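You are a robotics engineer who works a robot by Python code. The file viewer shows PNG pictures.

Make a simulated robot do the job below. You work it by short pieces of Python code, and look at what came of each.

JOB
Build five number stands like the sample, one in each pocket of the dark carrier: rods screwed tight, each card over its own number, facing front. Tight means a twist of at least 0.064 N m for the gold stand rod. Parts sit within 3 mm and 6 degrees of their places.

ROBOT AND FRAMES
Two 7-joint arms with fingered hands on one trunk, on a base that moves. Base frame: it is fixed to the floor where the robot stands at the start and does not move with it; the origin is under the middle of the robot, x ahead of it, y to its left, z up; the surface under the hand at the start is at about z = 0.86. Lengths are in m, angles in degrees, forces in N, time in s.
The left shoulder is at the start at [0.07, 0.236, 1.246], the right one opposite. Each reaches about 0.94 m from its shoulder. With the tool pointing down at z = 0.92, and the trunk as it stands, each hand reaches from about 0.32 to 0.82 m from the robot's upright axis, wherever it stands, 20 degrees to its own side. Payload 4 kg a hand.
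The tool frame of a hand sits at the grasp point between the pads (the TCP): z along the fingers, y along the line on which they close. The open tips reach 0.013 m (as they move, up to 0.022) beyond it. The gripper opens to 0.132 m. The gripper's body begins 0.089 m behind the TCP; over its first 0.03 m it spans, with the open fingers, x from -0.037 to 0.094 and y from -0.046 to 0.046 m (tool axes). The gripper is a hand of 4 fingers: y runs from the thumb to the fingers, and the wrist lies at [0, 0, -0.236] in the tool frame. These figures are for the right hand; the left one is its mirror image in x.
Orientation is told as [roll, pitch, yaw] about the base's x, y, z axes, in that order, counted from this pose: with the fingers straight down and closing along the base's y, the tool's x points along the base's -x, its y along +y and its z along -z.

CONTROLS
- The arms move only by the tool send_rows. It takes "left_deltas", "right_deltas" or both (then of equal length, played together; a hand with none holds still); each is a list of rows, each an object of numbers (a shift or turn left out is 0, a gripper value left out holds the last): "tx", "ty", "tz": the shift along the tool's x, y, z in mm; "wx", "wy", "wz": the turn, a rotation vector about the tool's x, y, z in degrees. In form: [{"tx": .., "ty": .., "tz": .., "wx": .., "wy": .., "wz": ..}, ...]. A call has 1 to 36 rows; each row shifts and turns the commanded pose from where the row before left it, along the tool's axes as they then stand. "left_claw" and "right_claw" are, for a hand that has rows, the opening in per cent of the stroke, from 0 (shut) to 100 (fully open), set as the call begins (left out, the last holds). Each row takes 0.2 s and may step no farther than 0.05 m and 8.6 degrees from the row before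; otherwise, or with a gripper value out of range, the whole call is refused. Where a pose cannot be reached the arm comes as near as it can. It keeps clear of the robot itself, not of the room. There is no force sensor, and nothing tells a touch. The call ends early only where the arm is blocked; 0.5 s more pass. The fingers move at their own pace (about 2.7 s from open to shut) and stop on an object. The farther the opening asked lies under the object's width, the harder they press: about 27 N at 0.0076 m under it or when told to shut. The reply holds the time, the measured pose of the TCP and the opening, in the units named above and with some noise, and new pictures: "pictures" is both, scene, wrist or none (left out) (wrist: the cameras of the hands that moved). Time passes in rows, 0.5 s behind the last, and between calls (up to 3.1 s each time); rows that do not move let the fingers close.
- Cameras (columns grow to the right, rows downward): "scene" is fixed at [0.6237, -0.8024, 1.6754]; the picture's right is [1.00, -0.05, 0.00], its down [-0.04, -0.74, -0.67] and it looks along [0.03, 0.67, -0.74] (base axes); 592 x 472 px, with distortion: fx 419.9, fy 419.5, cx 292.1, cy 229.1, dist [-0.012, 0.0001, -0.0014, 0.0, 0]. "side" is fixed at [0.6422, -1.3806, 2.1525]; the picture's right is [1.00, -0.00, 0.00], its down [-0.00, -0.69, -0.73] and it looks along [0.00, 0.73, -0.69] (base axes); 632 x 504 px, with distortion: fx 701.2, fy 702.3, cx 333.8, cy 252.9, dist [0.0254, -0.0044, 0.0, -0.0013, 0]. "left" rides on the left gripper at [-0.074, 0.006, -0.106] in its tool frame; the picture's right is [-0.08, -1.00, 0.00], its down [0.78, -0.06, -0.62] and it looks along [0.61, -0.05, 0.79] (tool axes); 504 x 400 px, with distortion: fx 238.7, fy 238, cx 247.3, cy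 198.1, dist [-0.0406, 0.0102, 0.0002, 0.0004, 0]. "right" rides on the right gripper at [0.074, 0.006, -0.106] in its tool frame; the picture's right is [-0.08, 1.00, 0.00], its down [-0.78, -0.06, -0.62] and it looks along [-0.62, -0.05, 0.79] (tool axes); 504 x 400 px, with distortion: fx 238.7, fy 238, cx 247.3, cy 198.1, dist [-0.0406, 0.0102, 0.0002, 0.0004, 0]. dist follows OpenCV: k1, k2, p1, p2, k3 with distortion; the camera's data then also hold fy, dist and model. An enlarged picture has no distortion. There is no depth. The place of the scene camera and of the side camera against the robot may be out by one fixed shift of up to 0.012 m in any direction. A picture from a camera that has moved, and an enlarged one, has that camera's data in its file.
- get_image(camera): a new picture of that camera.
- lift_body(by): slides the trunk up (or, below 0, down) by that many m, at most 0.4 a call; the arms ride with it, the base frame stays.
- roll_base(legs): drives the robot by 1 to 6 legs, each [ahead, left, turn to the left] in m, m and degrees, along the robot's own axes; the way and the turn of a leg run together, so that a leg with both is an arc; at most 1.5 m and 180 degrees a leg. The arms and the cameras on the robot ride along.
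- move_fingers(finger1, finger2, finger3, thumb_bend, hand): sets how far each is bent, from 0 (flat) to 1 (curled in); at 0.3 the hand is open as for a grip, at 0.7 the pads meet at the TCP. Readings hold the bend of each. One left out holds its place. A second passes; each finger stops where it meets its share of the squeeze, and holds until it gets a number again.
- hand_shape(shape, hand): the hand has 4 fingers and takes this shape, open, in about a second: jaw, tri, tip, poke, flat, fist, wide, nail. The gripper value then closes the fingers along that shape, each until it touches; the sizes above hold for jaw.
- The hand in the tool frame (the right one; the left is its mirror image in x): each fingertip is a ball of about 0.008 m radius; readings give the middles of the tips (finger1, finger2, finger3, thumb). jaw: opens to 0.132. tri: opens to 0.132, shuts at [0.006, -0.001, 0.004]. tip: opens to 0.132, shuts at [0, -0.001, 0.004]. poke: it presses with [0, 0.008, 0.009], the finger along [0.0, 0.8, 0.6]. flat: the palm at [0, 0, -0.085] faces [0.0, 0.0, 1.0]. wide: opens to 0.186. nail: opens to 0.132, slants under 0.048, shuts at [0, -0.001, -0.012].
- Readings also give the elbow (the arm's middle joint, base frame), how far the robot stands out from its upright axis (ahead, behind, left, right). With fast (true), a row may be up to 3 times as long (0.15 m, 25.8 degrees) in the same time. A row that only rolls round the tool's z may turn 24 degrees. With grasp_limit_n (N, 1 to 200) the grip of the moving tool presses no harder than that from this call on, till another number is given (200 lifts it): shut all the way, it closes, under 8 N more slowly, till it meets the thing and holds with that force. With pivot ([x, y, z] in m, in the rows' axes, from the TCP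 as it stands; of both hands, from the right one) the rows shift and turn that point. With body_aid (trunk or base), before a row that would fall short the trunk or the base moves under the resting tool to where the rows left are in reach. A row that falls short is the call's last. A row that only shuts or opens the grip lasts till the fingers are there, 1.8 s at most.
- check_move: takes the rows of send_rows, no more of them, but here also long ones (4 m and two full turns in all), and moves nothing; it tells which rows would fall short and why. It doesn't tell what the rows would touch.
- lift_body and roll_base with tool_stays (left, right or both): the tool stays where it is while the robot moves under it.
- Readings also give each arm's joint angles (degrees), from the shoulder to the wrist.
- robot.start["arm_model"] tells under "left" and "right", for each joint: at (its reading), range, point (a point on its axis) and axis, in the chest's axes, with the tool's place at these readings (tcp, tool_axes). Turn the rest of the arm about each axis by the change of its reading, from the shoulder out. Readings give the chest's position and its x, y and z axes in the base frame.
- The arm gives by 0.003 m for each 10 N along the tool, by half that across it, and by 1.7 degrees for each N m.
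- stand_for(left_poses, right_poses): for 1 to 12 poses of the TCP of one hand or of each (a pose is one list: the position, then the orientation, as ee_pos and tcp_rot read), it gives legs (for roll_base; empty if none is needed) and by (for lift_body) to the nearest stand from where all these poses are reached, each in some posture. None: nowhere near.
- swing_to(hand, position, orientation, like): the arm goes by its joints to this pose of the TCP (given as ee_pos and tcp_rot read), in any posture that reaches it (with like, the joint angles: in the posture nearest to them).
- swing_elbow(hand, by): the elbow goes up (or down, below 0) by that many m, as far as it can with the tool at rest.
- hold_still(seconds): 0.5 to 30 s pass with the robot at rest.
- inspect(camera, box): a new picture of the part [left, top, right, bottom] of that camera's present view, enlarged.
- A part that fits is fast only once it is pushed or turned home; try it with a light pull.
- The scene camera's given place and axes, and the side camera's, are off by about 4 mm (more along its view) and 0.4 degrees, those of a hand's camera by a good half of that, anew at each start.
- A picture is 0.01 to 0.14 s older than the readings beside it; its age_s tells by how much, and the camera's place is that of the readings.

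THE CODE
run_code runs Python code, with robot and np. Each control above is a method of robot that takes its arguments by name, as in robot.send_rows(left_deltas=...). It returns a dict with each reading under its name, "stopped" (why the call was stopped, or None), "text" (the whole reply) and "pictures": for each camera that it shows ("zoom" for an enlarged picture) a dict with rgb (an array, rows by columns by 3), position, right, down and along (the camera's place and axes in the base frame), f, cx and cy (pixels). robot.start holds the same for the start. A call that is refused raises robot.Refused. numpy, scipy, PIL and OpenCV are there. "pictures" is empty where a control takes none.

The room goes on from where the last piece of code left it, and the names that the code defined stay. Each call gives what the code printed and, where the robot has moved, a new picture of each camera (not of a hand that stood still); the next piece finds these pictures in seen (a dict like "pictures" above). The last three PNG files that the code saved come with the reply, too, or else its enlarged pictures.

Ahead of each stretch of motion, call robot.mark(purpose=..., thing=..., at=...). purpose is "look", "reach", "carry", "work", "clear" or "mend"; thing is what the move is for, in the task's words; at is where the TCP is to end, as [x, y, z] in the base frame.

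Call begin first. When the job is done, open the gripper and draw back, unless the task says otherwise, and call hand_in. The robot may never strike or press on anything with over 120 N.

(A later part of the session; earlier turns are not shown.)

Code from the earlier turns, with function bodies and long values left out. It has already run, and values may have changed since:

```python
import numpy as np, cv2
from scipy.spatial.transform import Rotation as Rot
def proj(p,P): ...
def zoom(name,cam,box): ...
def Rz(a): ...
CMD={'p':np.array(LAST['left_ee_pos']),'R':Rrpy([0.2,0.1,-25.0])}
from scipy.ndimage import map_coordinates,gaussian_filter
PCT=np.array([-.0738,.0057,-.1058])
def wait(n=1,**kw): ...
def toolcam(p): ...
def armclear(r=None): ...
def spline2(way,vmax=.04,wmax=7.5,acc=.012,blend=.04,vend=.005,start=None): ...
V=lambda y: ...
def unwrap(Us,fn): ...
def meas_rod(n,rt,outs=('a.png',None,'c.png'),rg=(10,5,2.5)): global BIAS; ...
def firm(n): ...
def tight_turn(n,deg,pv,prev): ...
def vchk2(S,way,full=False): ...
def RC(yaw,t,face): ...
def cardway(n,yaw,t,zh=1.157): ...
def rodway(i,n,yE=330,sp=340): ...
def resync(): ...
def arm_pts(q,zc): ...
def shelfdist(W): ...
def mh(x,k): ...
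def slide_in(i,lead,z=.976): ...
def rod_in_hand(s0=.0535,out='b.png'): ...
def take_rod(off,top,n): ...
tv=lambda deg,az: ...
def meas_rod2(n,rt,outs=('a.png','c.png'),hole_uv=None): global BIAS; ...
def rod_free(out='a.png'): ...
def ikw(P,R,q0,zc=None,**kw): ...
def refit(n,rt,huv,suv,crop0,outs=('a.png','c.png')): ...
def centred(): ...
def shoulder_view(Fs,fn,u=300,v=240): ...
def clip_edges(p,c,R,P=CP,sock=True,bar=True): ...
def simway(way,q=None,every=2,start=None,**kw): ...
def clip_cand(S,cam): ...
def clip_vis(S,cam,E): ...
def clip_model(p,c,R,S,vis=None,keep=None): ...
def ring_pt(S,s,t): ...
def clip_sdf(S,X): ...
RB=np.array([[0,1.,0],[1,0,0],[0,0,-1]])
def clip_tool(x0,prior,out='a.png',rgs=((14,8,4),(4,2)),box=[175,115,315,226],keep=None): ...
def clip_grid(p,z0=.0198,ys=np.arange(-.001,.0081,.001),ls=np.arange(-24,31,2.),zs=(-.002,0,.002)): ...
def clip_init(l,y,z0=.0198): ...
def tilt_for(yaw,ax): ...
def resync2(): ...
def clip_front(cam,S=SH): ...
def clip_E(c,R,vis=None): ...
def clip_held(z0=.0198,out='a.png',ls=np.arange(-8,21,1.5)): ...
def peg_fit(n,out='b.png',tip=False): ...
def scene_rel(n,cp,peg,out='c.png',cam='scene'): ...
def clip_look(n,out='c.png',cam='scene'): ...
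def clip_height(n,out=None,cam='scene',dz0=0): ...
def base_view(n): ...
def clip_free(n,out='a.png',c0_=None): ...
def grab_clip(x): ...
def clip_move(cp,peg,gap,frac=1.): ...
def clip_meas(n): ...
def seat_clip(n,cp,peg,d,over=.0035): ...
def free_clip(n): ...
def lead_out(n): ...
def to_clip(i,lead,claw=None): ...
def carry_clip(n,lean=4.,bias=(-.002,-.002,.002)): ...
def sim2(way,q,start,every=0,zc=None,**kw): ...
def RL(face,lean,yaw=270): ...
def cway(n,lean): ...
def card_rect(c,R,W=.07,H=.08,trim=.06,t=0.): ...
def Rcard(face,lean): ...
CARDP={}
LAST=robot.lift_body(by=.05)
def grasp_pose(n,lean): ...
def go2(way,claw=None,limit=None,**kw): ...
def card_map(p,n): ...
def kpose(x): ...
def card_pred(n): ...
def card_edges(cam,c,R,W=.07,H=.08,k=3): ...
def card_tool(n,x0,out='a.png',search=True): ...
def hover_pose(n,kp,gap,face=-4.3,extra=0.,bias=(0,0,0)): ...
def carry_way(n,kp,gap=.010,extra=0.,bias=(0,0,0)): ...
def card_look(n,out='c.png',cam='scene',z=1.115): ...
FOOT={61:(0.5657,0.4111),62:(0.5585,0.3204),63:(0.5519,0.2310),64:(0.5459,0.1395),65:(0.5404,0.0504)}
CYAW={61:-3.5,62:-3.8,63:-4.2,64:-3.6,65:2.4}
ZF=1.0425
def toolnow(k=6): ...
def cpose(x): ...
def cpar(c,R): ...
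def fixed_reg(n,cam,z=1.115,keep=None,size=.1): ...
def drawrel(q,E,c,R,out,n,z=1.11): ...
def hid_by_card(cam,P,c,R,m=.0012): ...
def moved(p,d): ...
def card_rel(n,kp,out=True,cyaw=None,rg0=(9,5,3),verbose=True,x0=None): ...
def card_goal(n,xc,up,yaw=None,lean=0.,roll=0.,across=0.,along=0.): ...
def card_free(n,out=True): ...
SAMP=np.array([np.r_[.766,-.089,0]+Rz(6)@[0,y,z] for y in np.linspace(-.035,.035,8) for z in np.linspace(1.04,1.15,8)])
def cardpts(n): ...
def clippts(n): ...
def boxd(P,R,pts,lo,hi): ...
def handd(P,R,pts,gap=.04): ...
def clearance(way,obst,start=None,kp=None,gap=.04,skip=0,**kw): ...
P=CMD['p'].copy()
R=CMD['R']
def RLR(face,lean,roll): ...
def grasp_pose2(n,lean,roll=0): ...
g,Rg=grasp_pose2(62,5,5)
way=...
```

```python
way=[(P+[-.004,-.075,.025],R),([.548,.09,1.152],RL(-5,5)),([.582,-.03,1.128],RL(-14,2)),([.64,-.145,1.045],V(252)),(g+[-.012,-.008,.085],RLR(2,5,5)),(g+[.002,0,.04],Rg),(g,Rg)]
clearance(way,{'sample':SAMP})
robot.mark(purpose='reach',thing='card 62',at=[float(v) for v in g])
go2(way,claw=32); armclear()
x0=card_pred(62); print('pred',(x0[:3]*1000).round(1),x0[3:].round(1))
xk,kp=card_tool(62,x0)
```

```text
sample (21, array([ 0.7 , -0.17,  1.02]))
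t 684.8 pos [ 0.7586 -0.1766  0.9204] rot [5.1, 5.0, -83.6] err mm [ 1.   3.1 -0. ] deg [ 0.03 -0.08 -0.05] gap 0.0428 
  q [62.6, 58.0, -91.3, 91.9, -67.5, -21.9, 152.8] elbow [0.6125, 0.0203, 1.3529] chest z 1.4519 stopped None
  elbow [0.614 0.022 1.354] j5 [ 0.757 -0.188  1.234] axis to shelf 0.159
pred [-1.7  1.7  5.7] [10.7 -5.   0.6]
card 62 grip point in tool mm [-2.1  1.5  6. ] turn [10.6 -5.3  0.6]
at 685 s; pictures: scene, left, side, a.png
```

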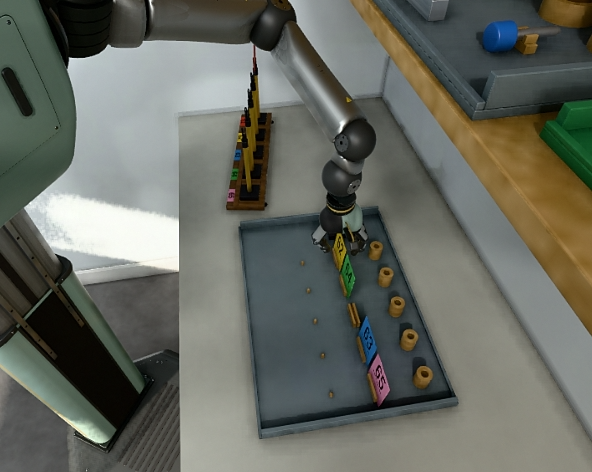

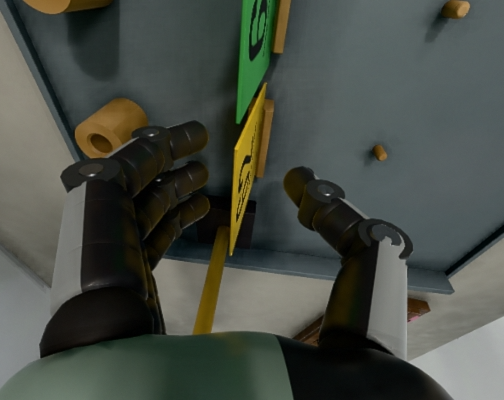

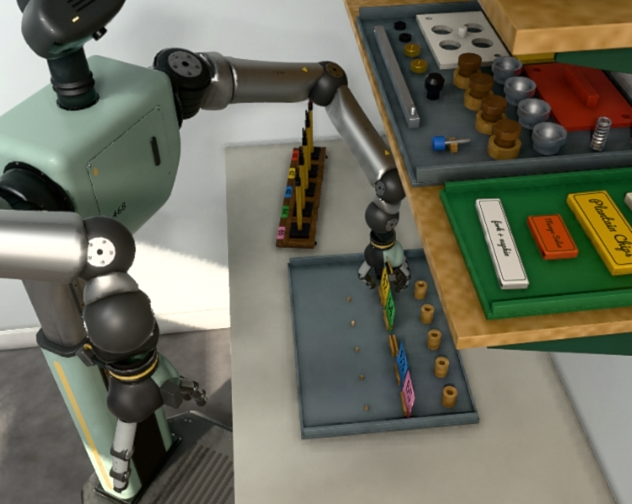

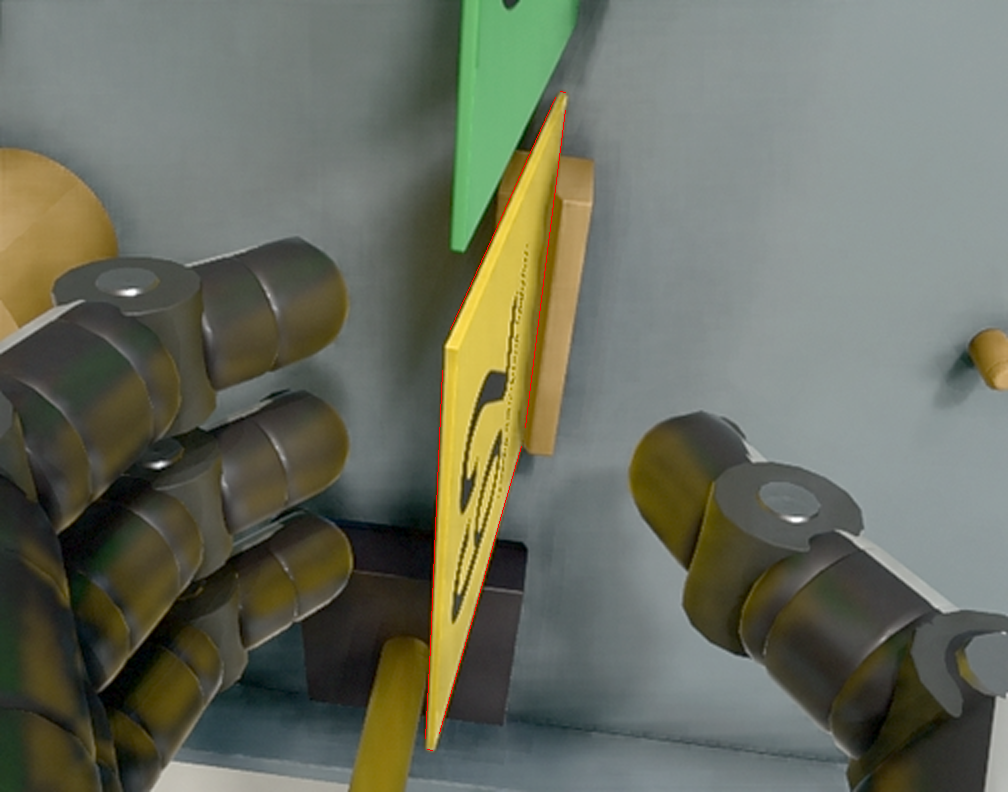

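```python
wait(1,claw=0,limit=10)
xk,kp=card_tool(62,[xk[0],-.002,xk[2]+.0005,6.5,xk[4],0])
```

```text
t 687.1 pos [ 0.7588 -0.1767  0.9205] rot [5.1, 5.0, -83.6] err mm [1.2 3.  0.1] deg [ 0.03 -0.08 -0.05] gap 0.0001 
  q [62.6, 58.0, -91.3, 91.9, -67.5, -21.9, 152.8] elbow [0.6125, 0.0203, 1.3529] chest z 1.4519 stopped None
card 62 grip point in tool mm [-1.9 -0.1  6. ] turn [ 8.3 -5.3  0. ]
at 687 s; pictures: scene, left, side, a.png
```

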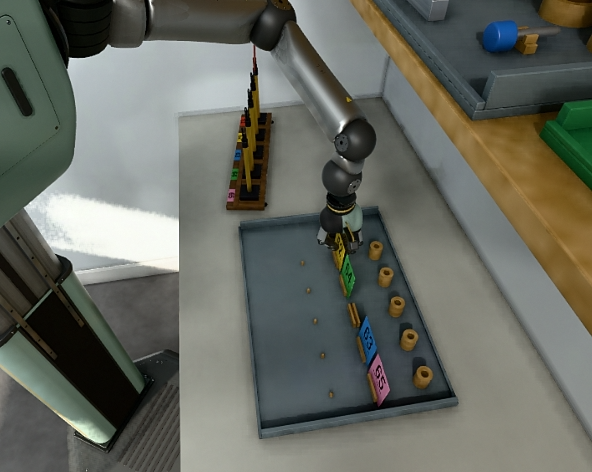

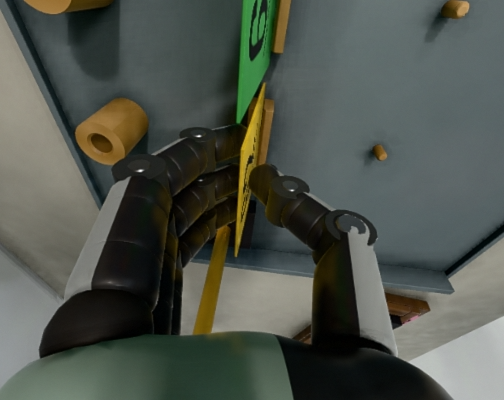

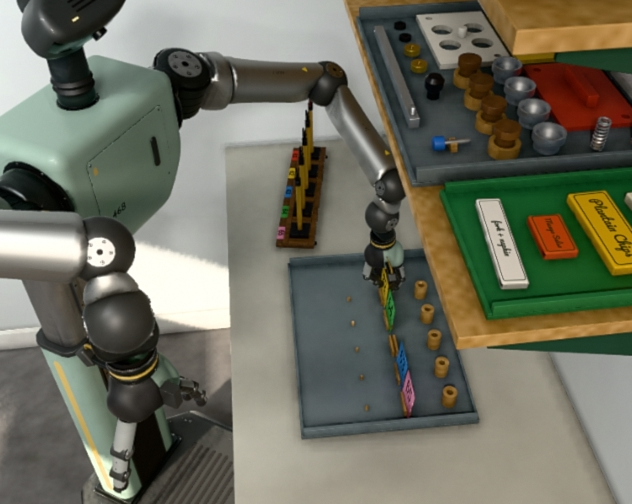

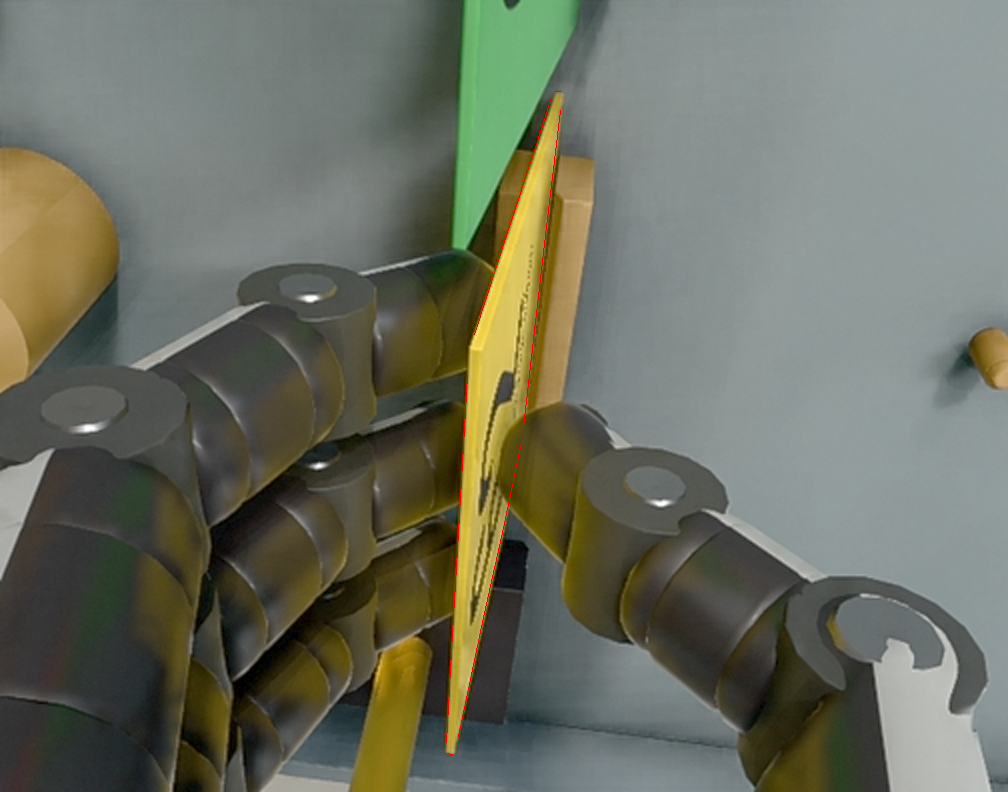

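```python
def hover2(n,kp,gap,face=None,lean=0.,bias=(0,0,0)):
    R=Rcard(CYAW[n] if face is None else face,lean)@kp[1].T; return np.r_[FOOT[n],ZF+.053+gap]-R@kp[0]-np.array(bias),R
P=CMD['p'].copy(); R=CMD['R']; up=R@kp[1][:,2]
E,Rb=hover2(62,kp,.008,face=-4,lean=-.5,bias=(-.002,0,.002)); print(E)
way=[(P+up*.04,R),(P+[-.07,.0,.058],RLR(-2,4,4)),([.635,-.13,1.045],V(250)),([.590,-.03,1.14],RLR(-12,2,2)),([.546,.05,1.168],RLR(-5,5,4)),(E+[-.003,-.03,.004],Rb),(E,Rb)]
print(sim2(way,LAST['left_joint angles'],None,every=4))
OB={'sample':SAMP,'c65':clippts(65),'c64':clippts(64),'c63':clippts(63),'c62':clippts(62),'k61':cardpts(61)}
clearance(way,OB,kp=kp,gap=.002)
```

```text
[0.5593 0.3218 1.1576]
   [ 0.758 -0.18   0.932] elbow [0.62 0.02 1.36] 0.157 [ 64.  58. -91.  92. -69. -21. 154.] 0.0
   [ 0.663 -0.156  1.01 ] elbow [0.57 0.09 1.4 ] 0.135 [ 67.  73. -89. 120. -76. -19. 150.] 0.0
   [ 0.602 -0.057  1.114] elbow [0.45 0.18 1.47] 0.108 [ 72. 100. -80. 138. -83.  -6. 139.] 0.0008
   [0.548 0.076 1.167] elbow [0.27 0.19 1.52] 0.148 [ 73. 131. -77. 140. -79.   1. 121.] 0.0
   [0.554 0.233 1.163] elbow [0.23 0.18 1.52] 0.138 [ 74. 137. -85. 114. -72.   3.  89.] 0.0
   [0.559 0.322 1.158] elbow [0.25 0.19 1.51] 0.128 [ 73. 134. -88.  95. -69.   8.  75.] 0.0001
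(array([ 73.0344, 133.8137, -88.1165,  94.833 , -68.5907,   7.8374,  74.9762]), (np.float64(0.108), array([ 0.6 , -0.06,  1.11])), np.float64(0.0016), 21)
   sample (21, array([ 0.75, -0.18,  0.95]), 'card', 68, array([ 0.75, -0.18,  0.95]))
   c65 (42, array([0.57, 0.  , 1.15]), 'card', 16, array([0.56, 0.04, 1.16]))
   c64 (50, array([0.55, 0.19, 1.16]), 'card', 13, array([0.55, 0.19, 1.16]))
   c63 (47, array([0.56, 0.27, 1.16]), 'card', 10, array([0.56, 0.27, 1.16]))
   c62 (43, array([0.56, 0.32, 1.16]), 'card', 6, array([0.56, 0.32, 1.16]))
   k61 (19, array([0.56, 0.32, 1.16]), 'card', 21, array([0.56, 0.32, 1.16]))
at 687 s; pictures: none, as the robot has not moved
```

```python
robot.mark(purpose='carry',thing='card 62',at=[float(v) for v in E-[0,0,.036]])
go2(way,vend=.004); armclear()
xk,kp=card_tool(62,xk,out='c.png')
xc,rel=card_rel(62,kp)
```

```text
t 692.6 pos [0.5572 0.3252 1.1605] rot [8.9, 5.5, -93.2] err mm [-2.1  3.4  2.9] deg [ 0.18 -0.09  0.33] gap 0.0001 
  q [58.5, 135.2, -89.0, 97.1, -54.9, 15.1, 80.7] elbow [0.2644, 0.1709, 1.5662] chest z 1.4497 stopped None
  elbow [0.265 0.175 1.566] j5 [0.506 0.28  1.466] axis to shelf 0.134
card 62 grip point in tool mm [-2.3  2.4  6.2] turn [ 7.4 -5.3  0.2]
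  fit: n [(90, 96), (68, 96)] median px [np.float64(0.18), np.float64(0.6)]
  fit: n [(61, 78)] median px [np.float64(0.45)]
card 62 bottom middle vs ring top (across, along, up) mm [-1.   0.7 10.1] yaw,lean,roll [-0.7 -1.6 -0. ] | hand cam x miss 1.7 | vs hand-cam world [-1.7 -0.5  1.2]
at 693 s; pictures: scene, left, side, c.png, b.png, a.png
```

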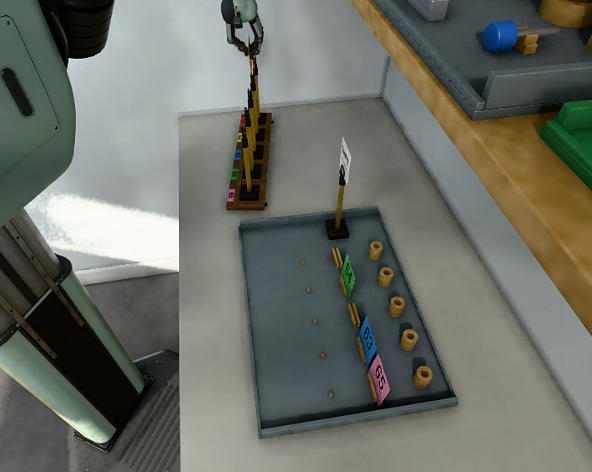

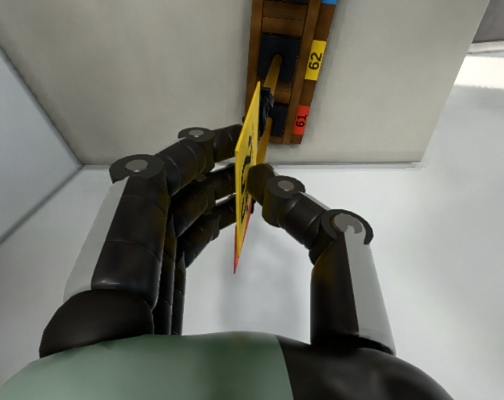

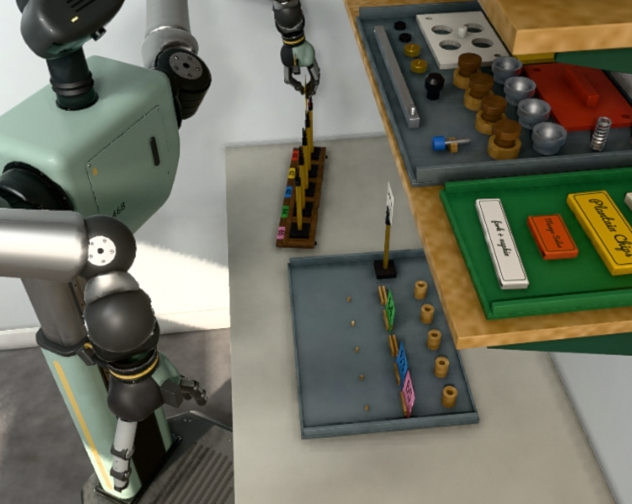

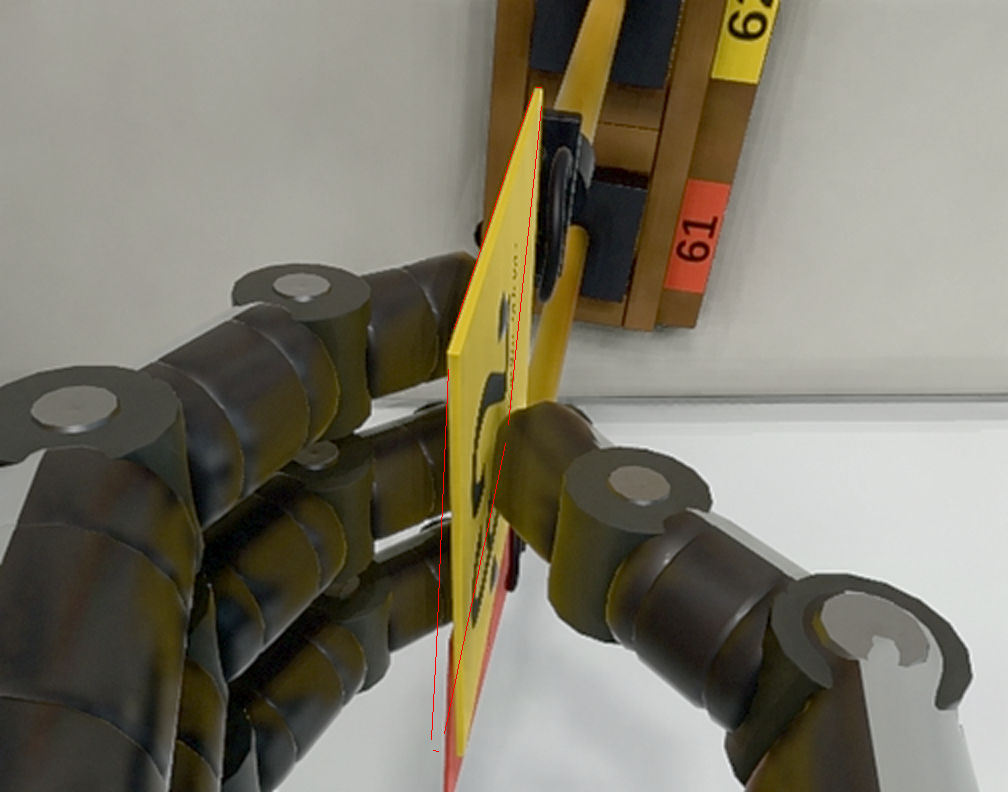

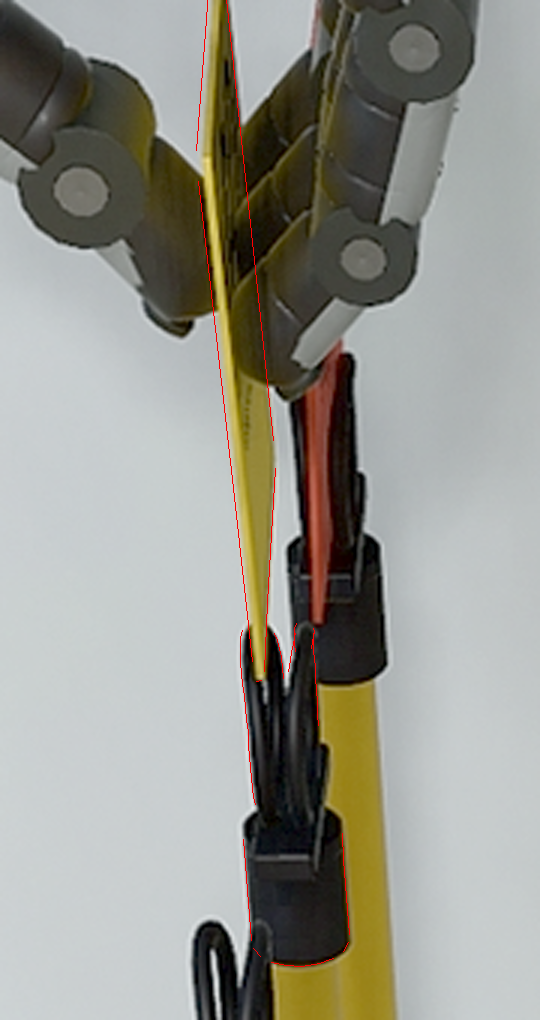

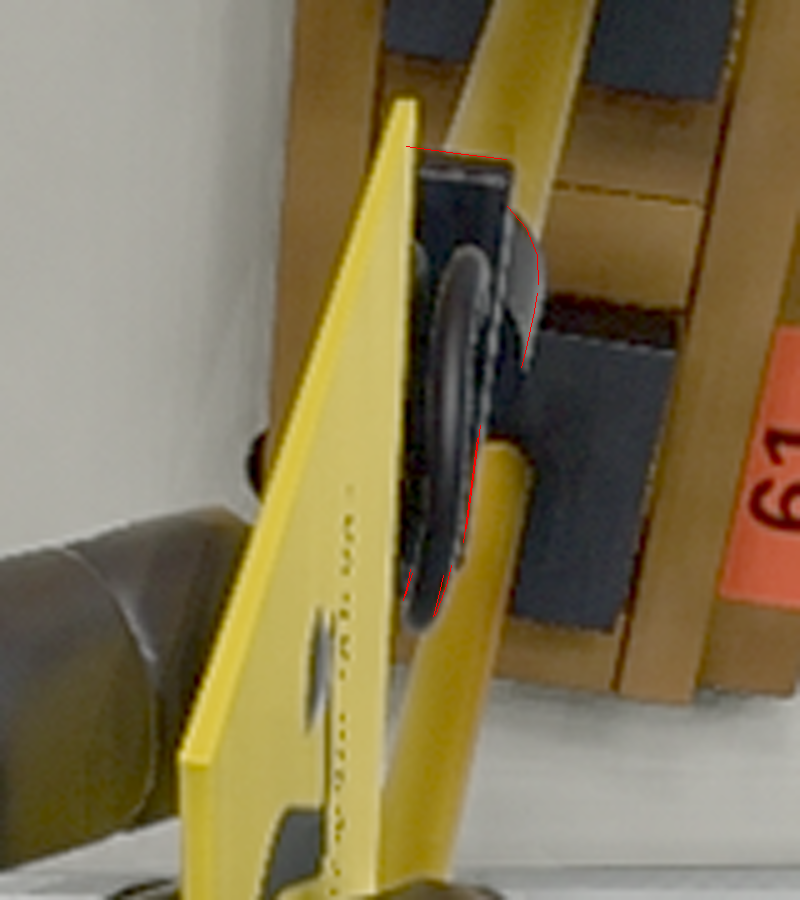

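```python
def card_tool2(n,x0,out='c.png'):
    p=zoom('lk','left',[120,60,380,266]); q=toolcam(card_map(p,n)); x=np.array(x0,float); g=q['rgb'][...,0].astype(np.float32); best=[]
    for l in np.arange(x[3]-6,x[3]+6.1,.75):
      for w in np.arange(x[5]-6,x[5]+6.1,1.):
        xx=x.copy(); xx[3]=l; xx[5]=w; E=card_edges(PCT,*kpose(xx))[:12]; M=np.array([e[0]+(e[1]-e[0])*f for e in E for f in(.2,.5,.8)]); T=np.array([e[1]-e[0] for e in E for f in range(3)]); I=np.array([e[2] for e in E for f in range(3)])
        uv=proj(q,M); t=proj(q,M+T*.01)-uv; t/=np.linalg.norm(t,axis=1)[:,None]; nr=np.stack([t[:,1],-t[:,0]],1); nr*=np.sign(((proj(q,M+I*.001)-uv)*nr).sum(1))[:,None]; J=(proj(q,M+[0,.001,0])-uv)/.001
        for dy in np.arange(-.005,.0051,.0004):
            a,b=uv+J*dy+nr*2,uv+J*dy-nr*2; best.append(((map_coordinates(g,[a[:,1],a[:,0]],order=1,mode='nearest')-map_coordinates(g,[b[:,1],b[:,0]],order=1,mode='nearest')).sum(),l,w,dy))
    _,x[3],x[5],dy=max(best); x[1]+=dy
    return card_tool(n,x,out=out,search=False)
xk,kp=card_tool2(62,xk)
xc,rel=card_rel(62,kp)
```

```text
card 62 grip point in tool mm [-2.2  0.8  6.3] turn [ 7.7 -5.2 -2.5]
  fit: n [(88, 96), (75, 96)] median px [np.float64(0.46), np.float64(0.53)]
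  fit: n [(66, 72)] median px [np.float64(0.38)]
card 62 bottom middle vs ring top (across, along, up) mm [-1.   0.7 10.1] yaw,lean,roll [-0.6 -1.7 -0.3] | hand cam x miss -0.0 | vs hand-cam world [ 0.1 -0.6  1.6]
at 693 s; pictures: c.png, b.png, a.png
```

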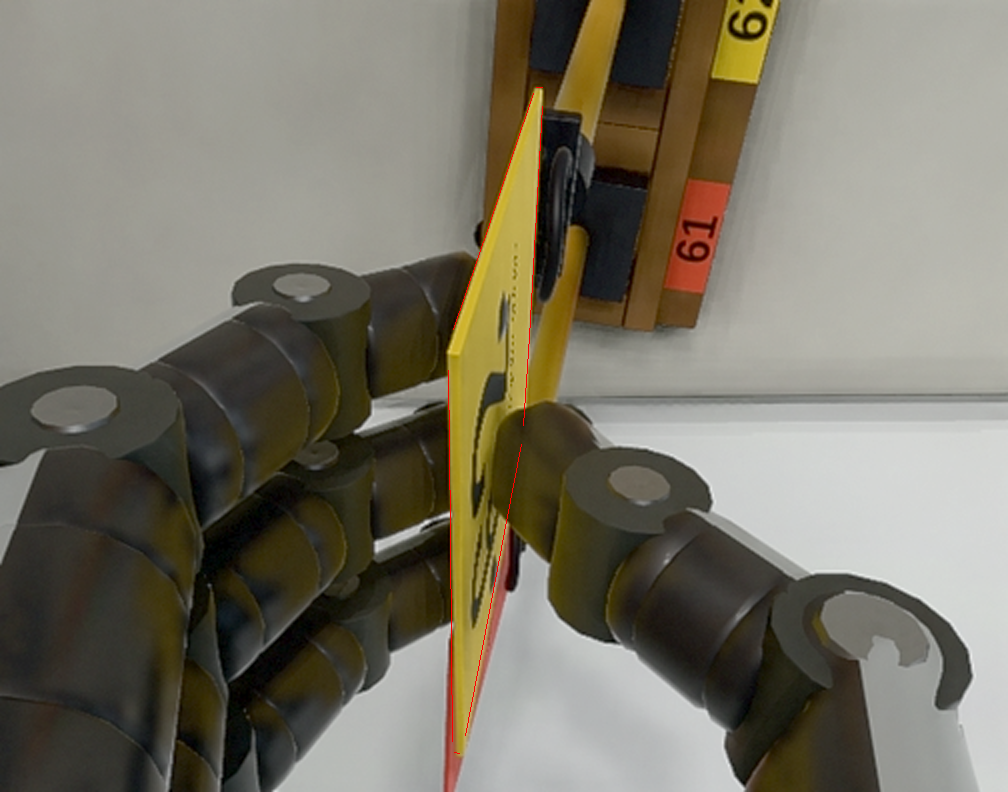

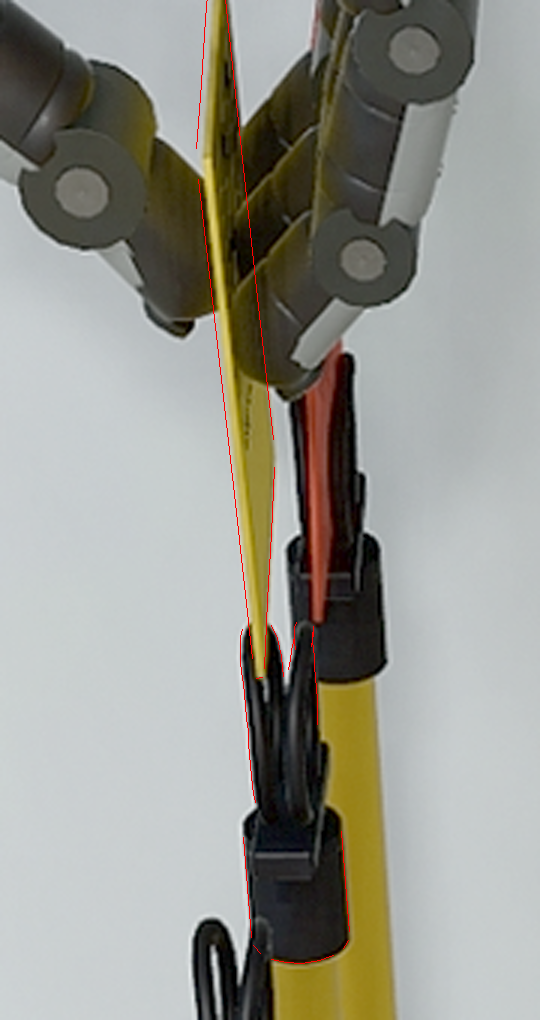

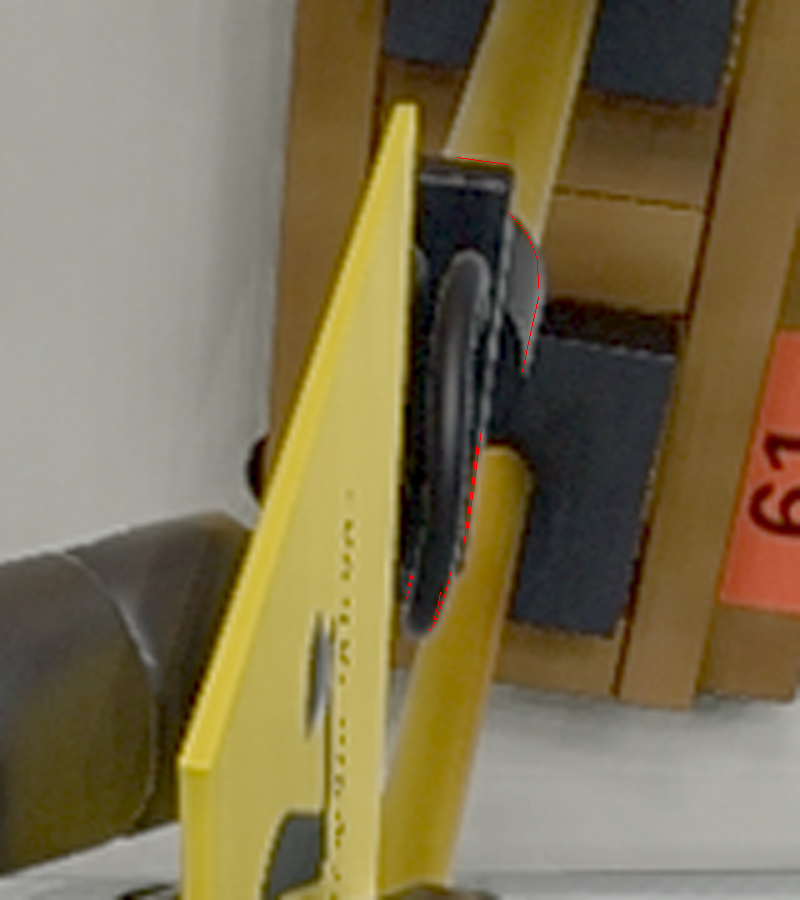

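```python
xc[3]=-.8
G=card_goal(62,xc,.002,yaw=-4.3,lean=-.3); print(G[0]-CMD['p'])
go2([G],vend=.003,acc=.005)
xk,kp=card_tool(62,xk,out=None,search=False)
xc,rel=card_rel(62,kp)
```

```text
[ 0.0024 -0.001  -0.0081]
t 693.6 pos [0.5596 0.3241 1.1506] rot [7.7, 5.9, -96.9] err mm [-2.1  3.3  1.1] deg [ 0.35 -0.3   0.23] gap 0.0001 
  q [57.5, 133.5, -89.6, 96.3, -54.2, 15.0, 77.7] elbow [0.2757, 0.1743, 1.5664] chest z 1.4497 stopped None
card 62 grip point in tool mm [-2.3  0.6  5.5] turn [ 7.3 -5.2 -3.1]
  fit: n [(89, 96), (72, 96)] median px [np.float64(0.34), np.float64(0.89)]
  fit: n [(85, 93)] median px [np.float64(0.44)]
card 62 bottom middle vs ring top (across, along, up) mm [ 1.6 -0.   0.8] yaw,lean,roll [-3.8 -0.5  0.4] | hand cam x miss 0.1 | vs hand-cam world [-2.5 -0.5  0.8]
at 694 s; pictures: scene, left, side, b.png, a.png
```

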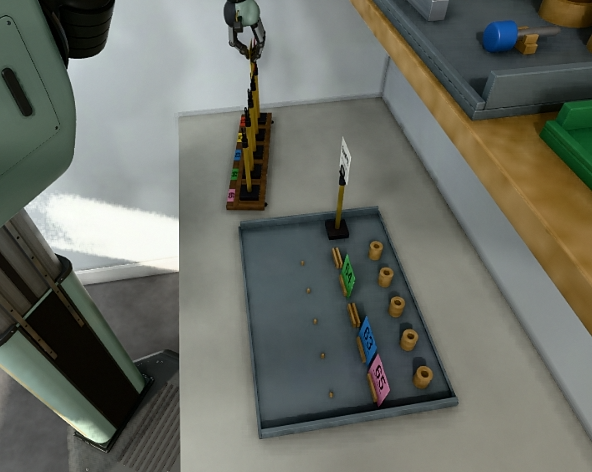

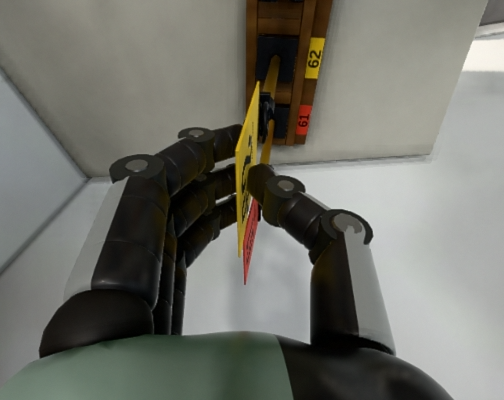

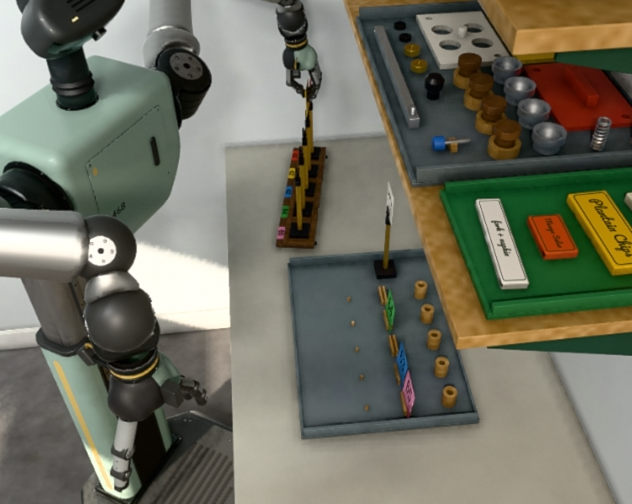

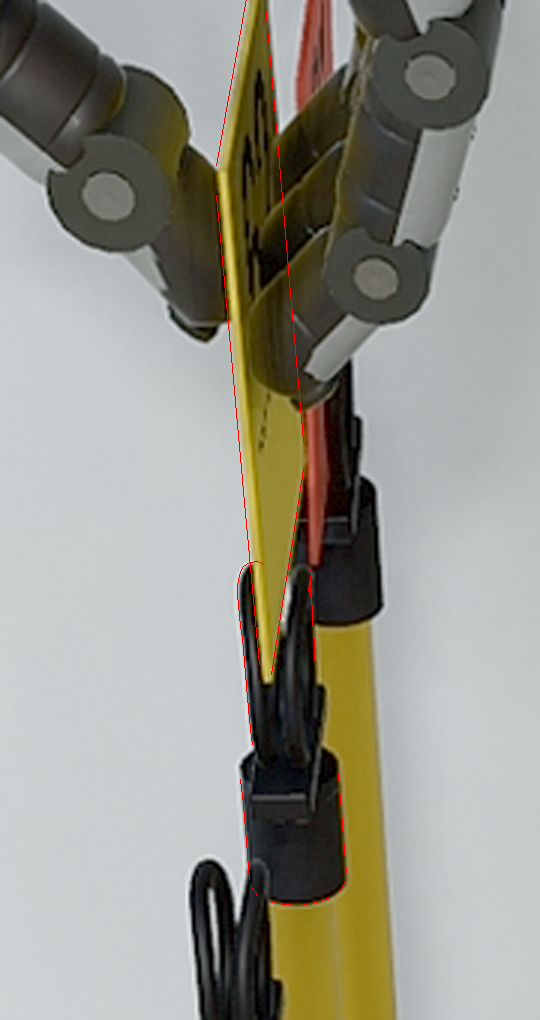

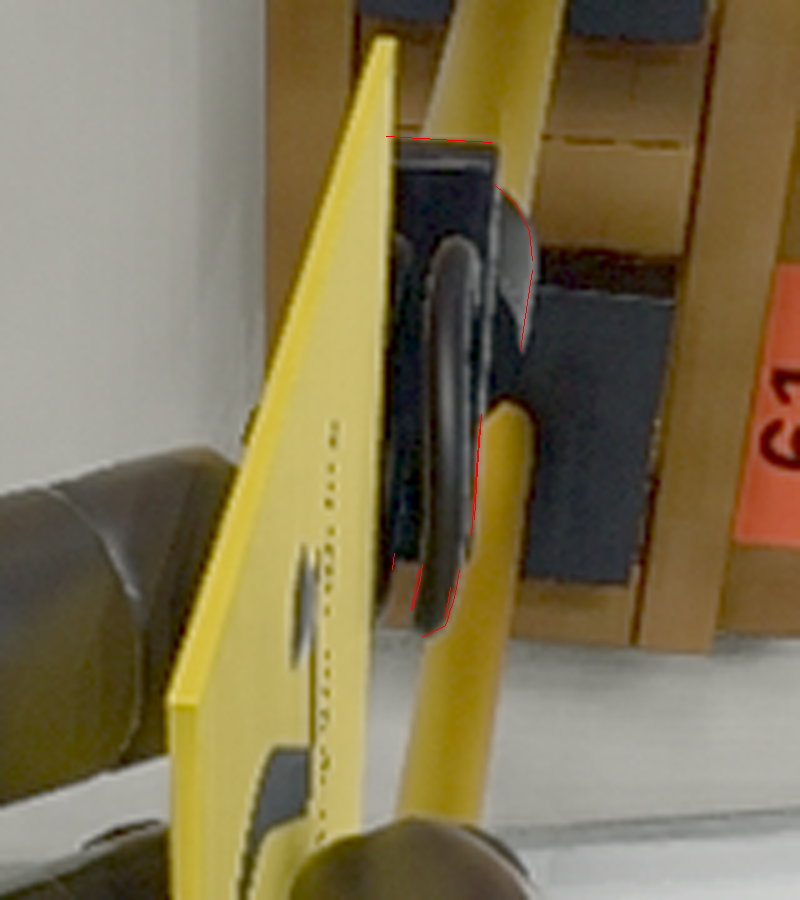

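```python
P=CMD['p'].copy(); R=CMD['R']; d=Rz(CYAW[62])@[-.0014,0,0]
G=(P+d+[0,0,-(.0282+.0008+.0012)],R)
robot.mark(purpose='work',thing='card 62 into its clip',at=[float(v) for v in G[0]])
go2([(P+d+[0,0,-.0015],R),G],vmax=.007,vend=.002,acc=.002,blend=.002)
xk,kp=card_tool2(62,xk,out='c.png')
xc,rel=card_rel(62,kp)
```

```text
t 695.3 pos [0.5588 0.3232 1.1224] rot [7.7, 5.9, -96.9] err mm [-1.5  2.3  3.1] deg [ 0.35 -0.3   0.23] gap 0.0001 
  q [60.4, 131.8, -94.1, 95.7, -52.1, 12.6, 77.4] elbow [0.2784, 0.1795, 1.5498] chest z 1.4495 stopped None
card 62 grip point in tool mm [-2.1  0.7  6.6] turn [ 7.1 -5.2 -2.9]
  fit: n [(80, 96), (37, 96)] median px [np.float64(0.14), np.float64(0.6)]
  fit: n [(68, 72)] median px [np.float64(0.37)]
card 62 bottom middle vs ring top (across, along, up) mm [ -0.5   0.1 -27.3] yaw,lean,roll [-3.8 -0.1  0.8] | hand cam x miss 0.6 | vs hand-cam world [-2.2 -0.8  2.2]
at 695 s; pictures: scene, left, side, c.png, b.png, a.png
```

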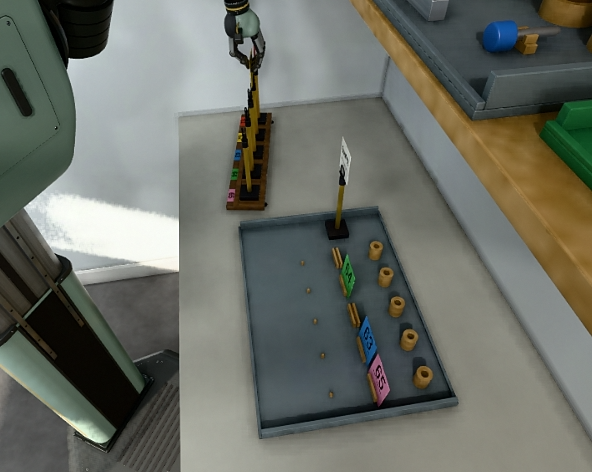

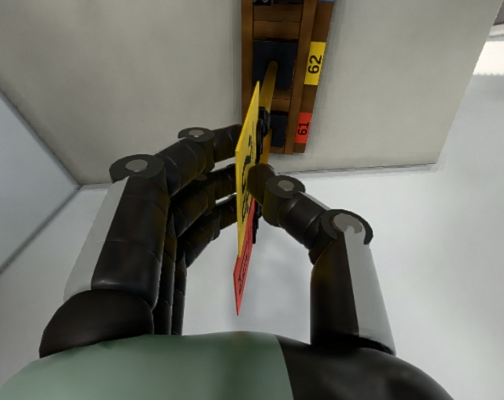

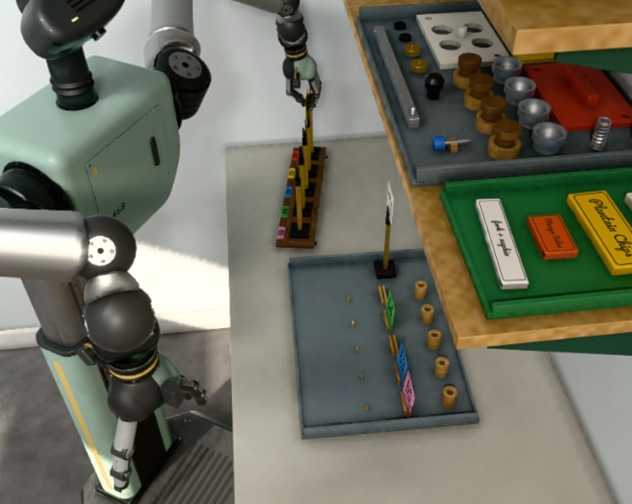

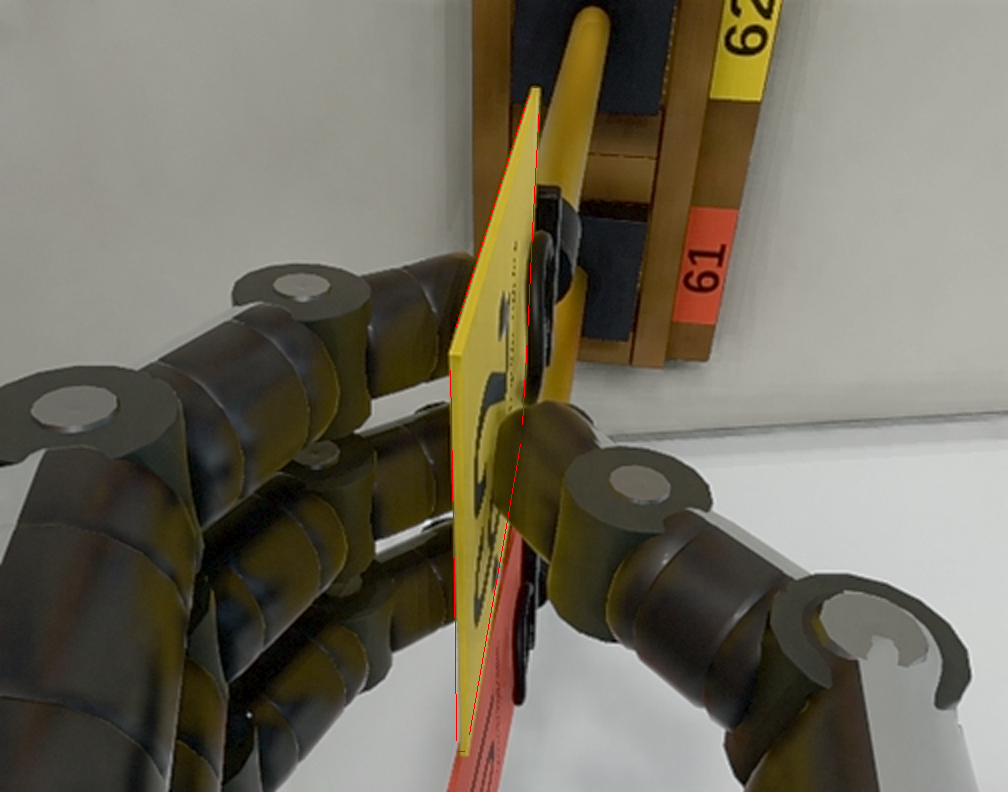

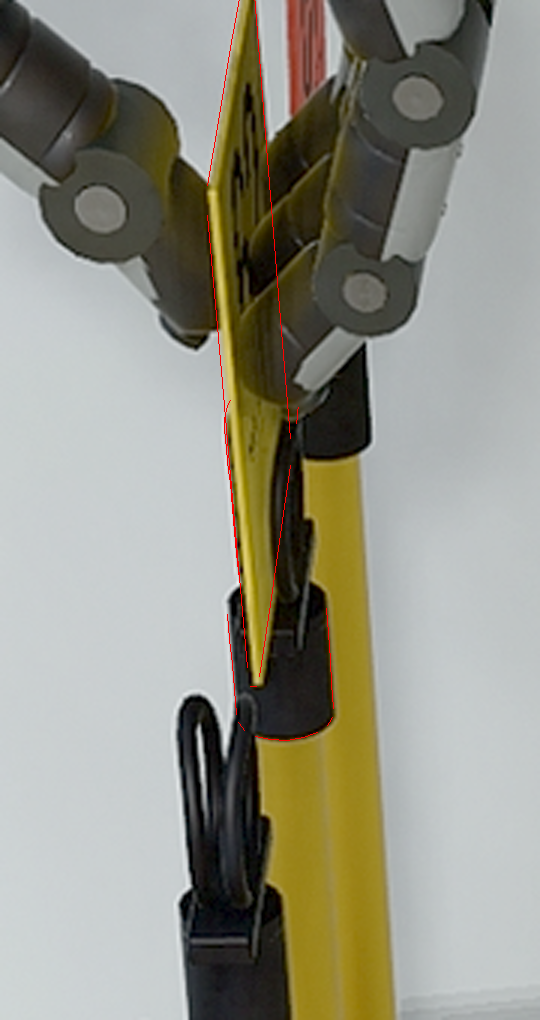

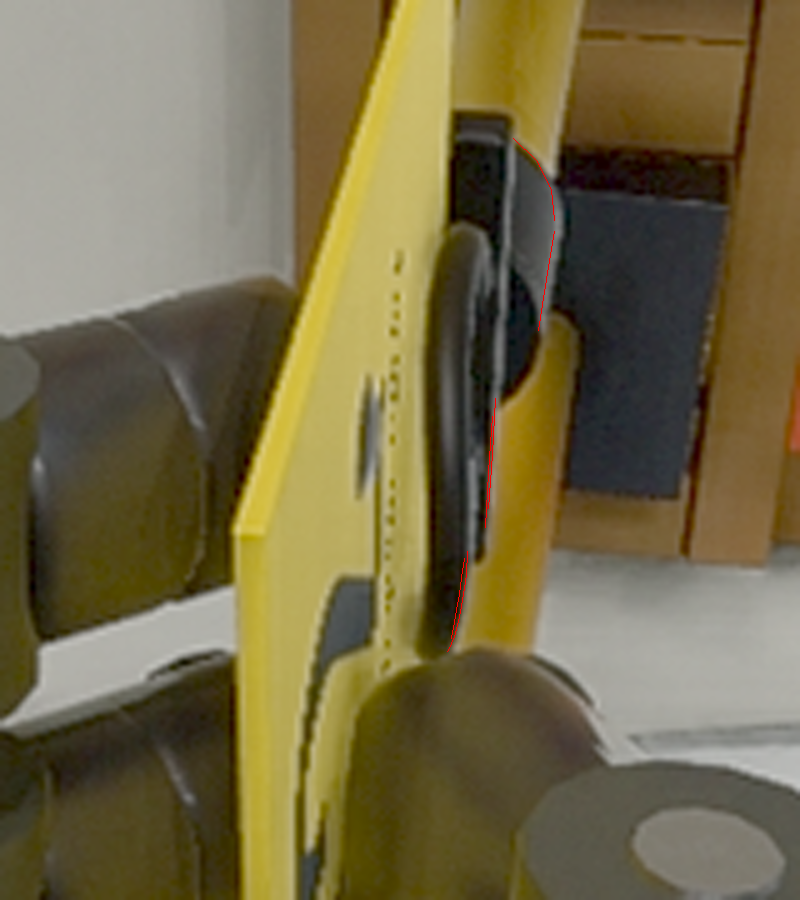

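```python
robot.mark(purpose='clear',thing='card 62',at=[float(v) for v in CMD['p']])
wait(1,claw=32)
def card_free(n,out=True):
    pc,Rc=toolnow(); Rk=Rz(CYAW[n]); c=np.r_[FOOT[n],ZF+.0248]+[.001,0,-.001]
    x0=np.r_[Rc.T@(c+[0,0,.05]-pc),np.degrees(Rot.from_matrix(Rc.T@Rk@RB.T).as_rotvec())]
    x,k=card_tool2(n,x0,out='c.png' if out else None); print('  by hand camera',cpar(pc+Rc@k[0],Rc@k[1]).round(4))
    return card_rel(n,k,out=out)
xc,rel=card_free(62)
```

```text
t 697.1 pos [0.5589 0.323  1.1227] rot [7.7, 5.9, -96.9] err mm [-1.4  2.1  3.4] deg [ 0.35 -0.3   0.23] gap 0.0428 
  q [60.4, 131.9, -94.1, 95.7, -52.1, 12.6, 77.4] elbow [0.2784, 0.1795, 1.5498] chest z 1.4495 stopped None
card 62 grip point in tool mm [-1.9  1.3  6.9] turn [ 8.  -5.7 -3.1]
  by hand camera [ 0.5603  0.3208  1.0661 -4.2405  0.2156 -0.0577]
  fit: n [(85, 96), (86, 96)] median px [np.float64(0.33), np.float64(0.61)]
  fit: n [(88, 90)] median px [np.float64(0.35)]
card 62 bottom middle vs ring top (across, along, up) mm [  0.2  -0.5 -27.8] yaw,lean,roll [-4.   0.1  0.1] | hand cam x miss 0.2 | vs hand-cam world [-1.6 -0.9  1.6]
at 697 s; pictures: scene, left, side, c.png, b.png, a.png
```

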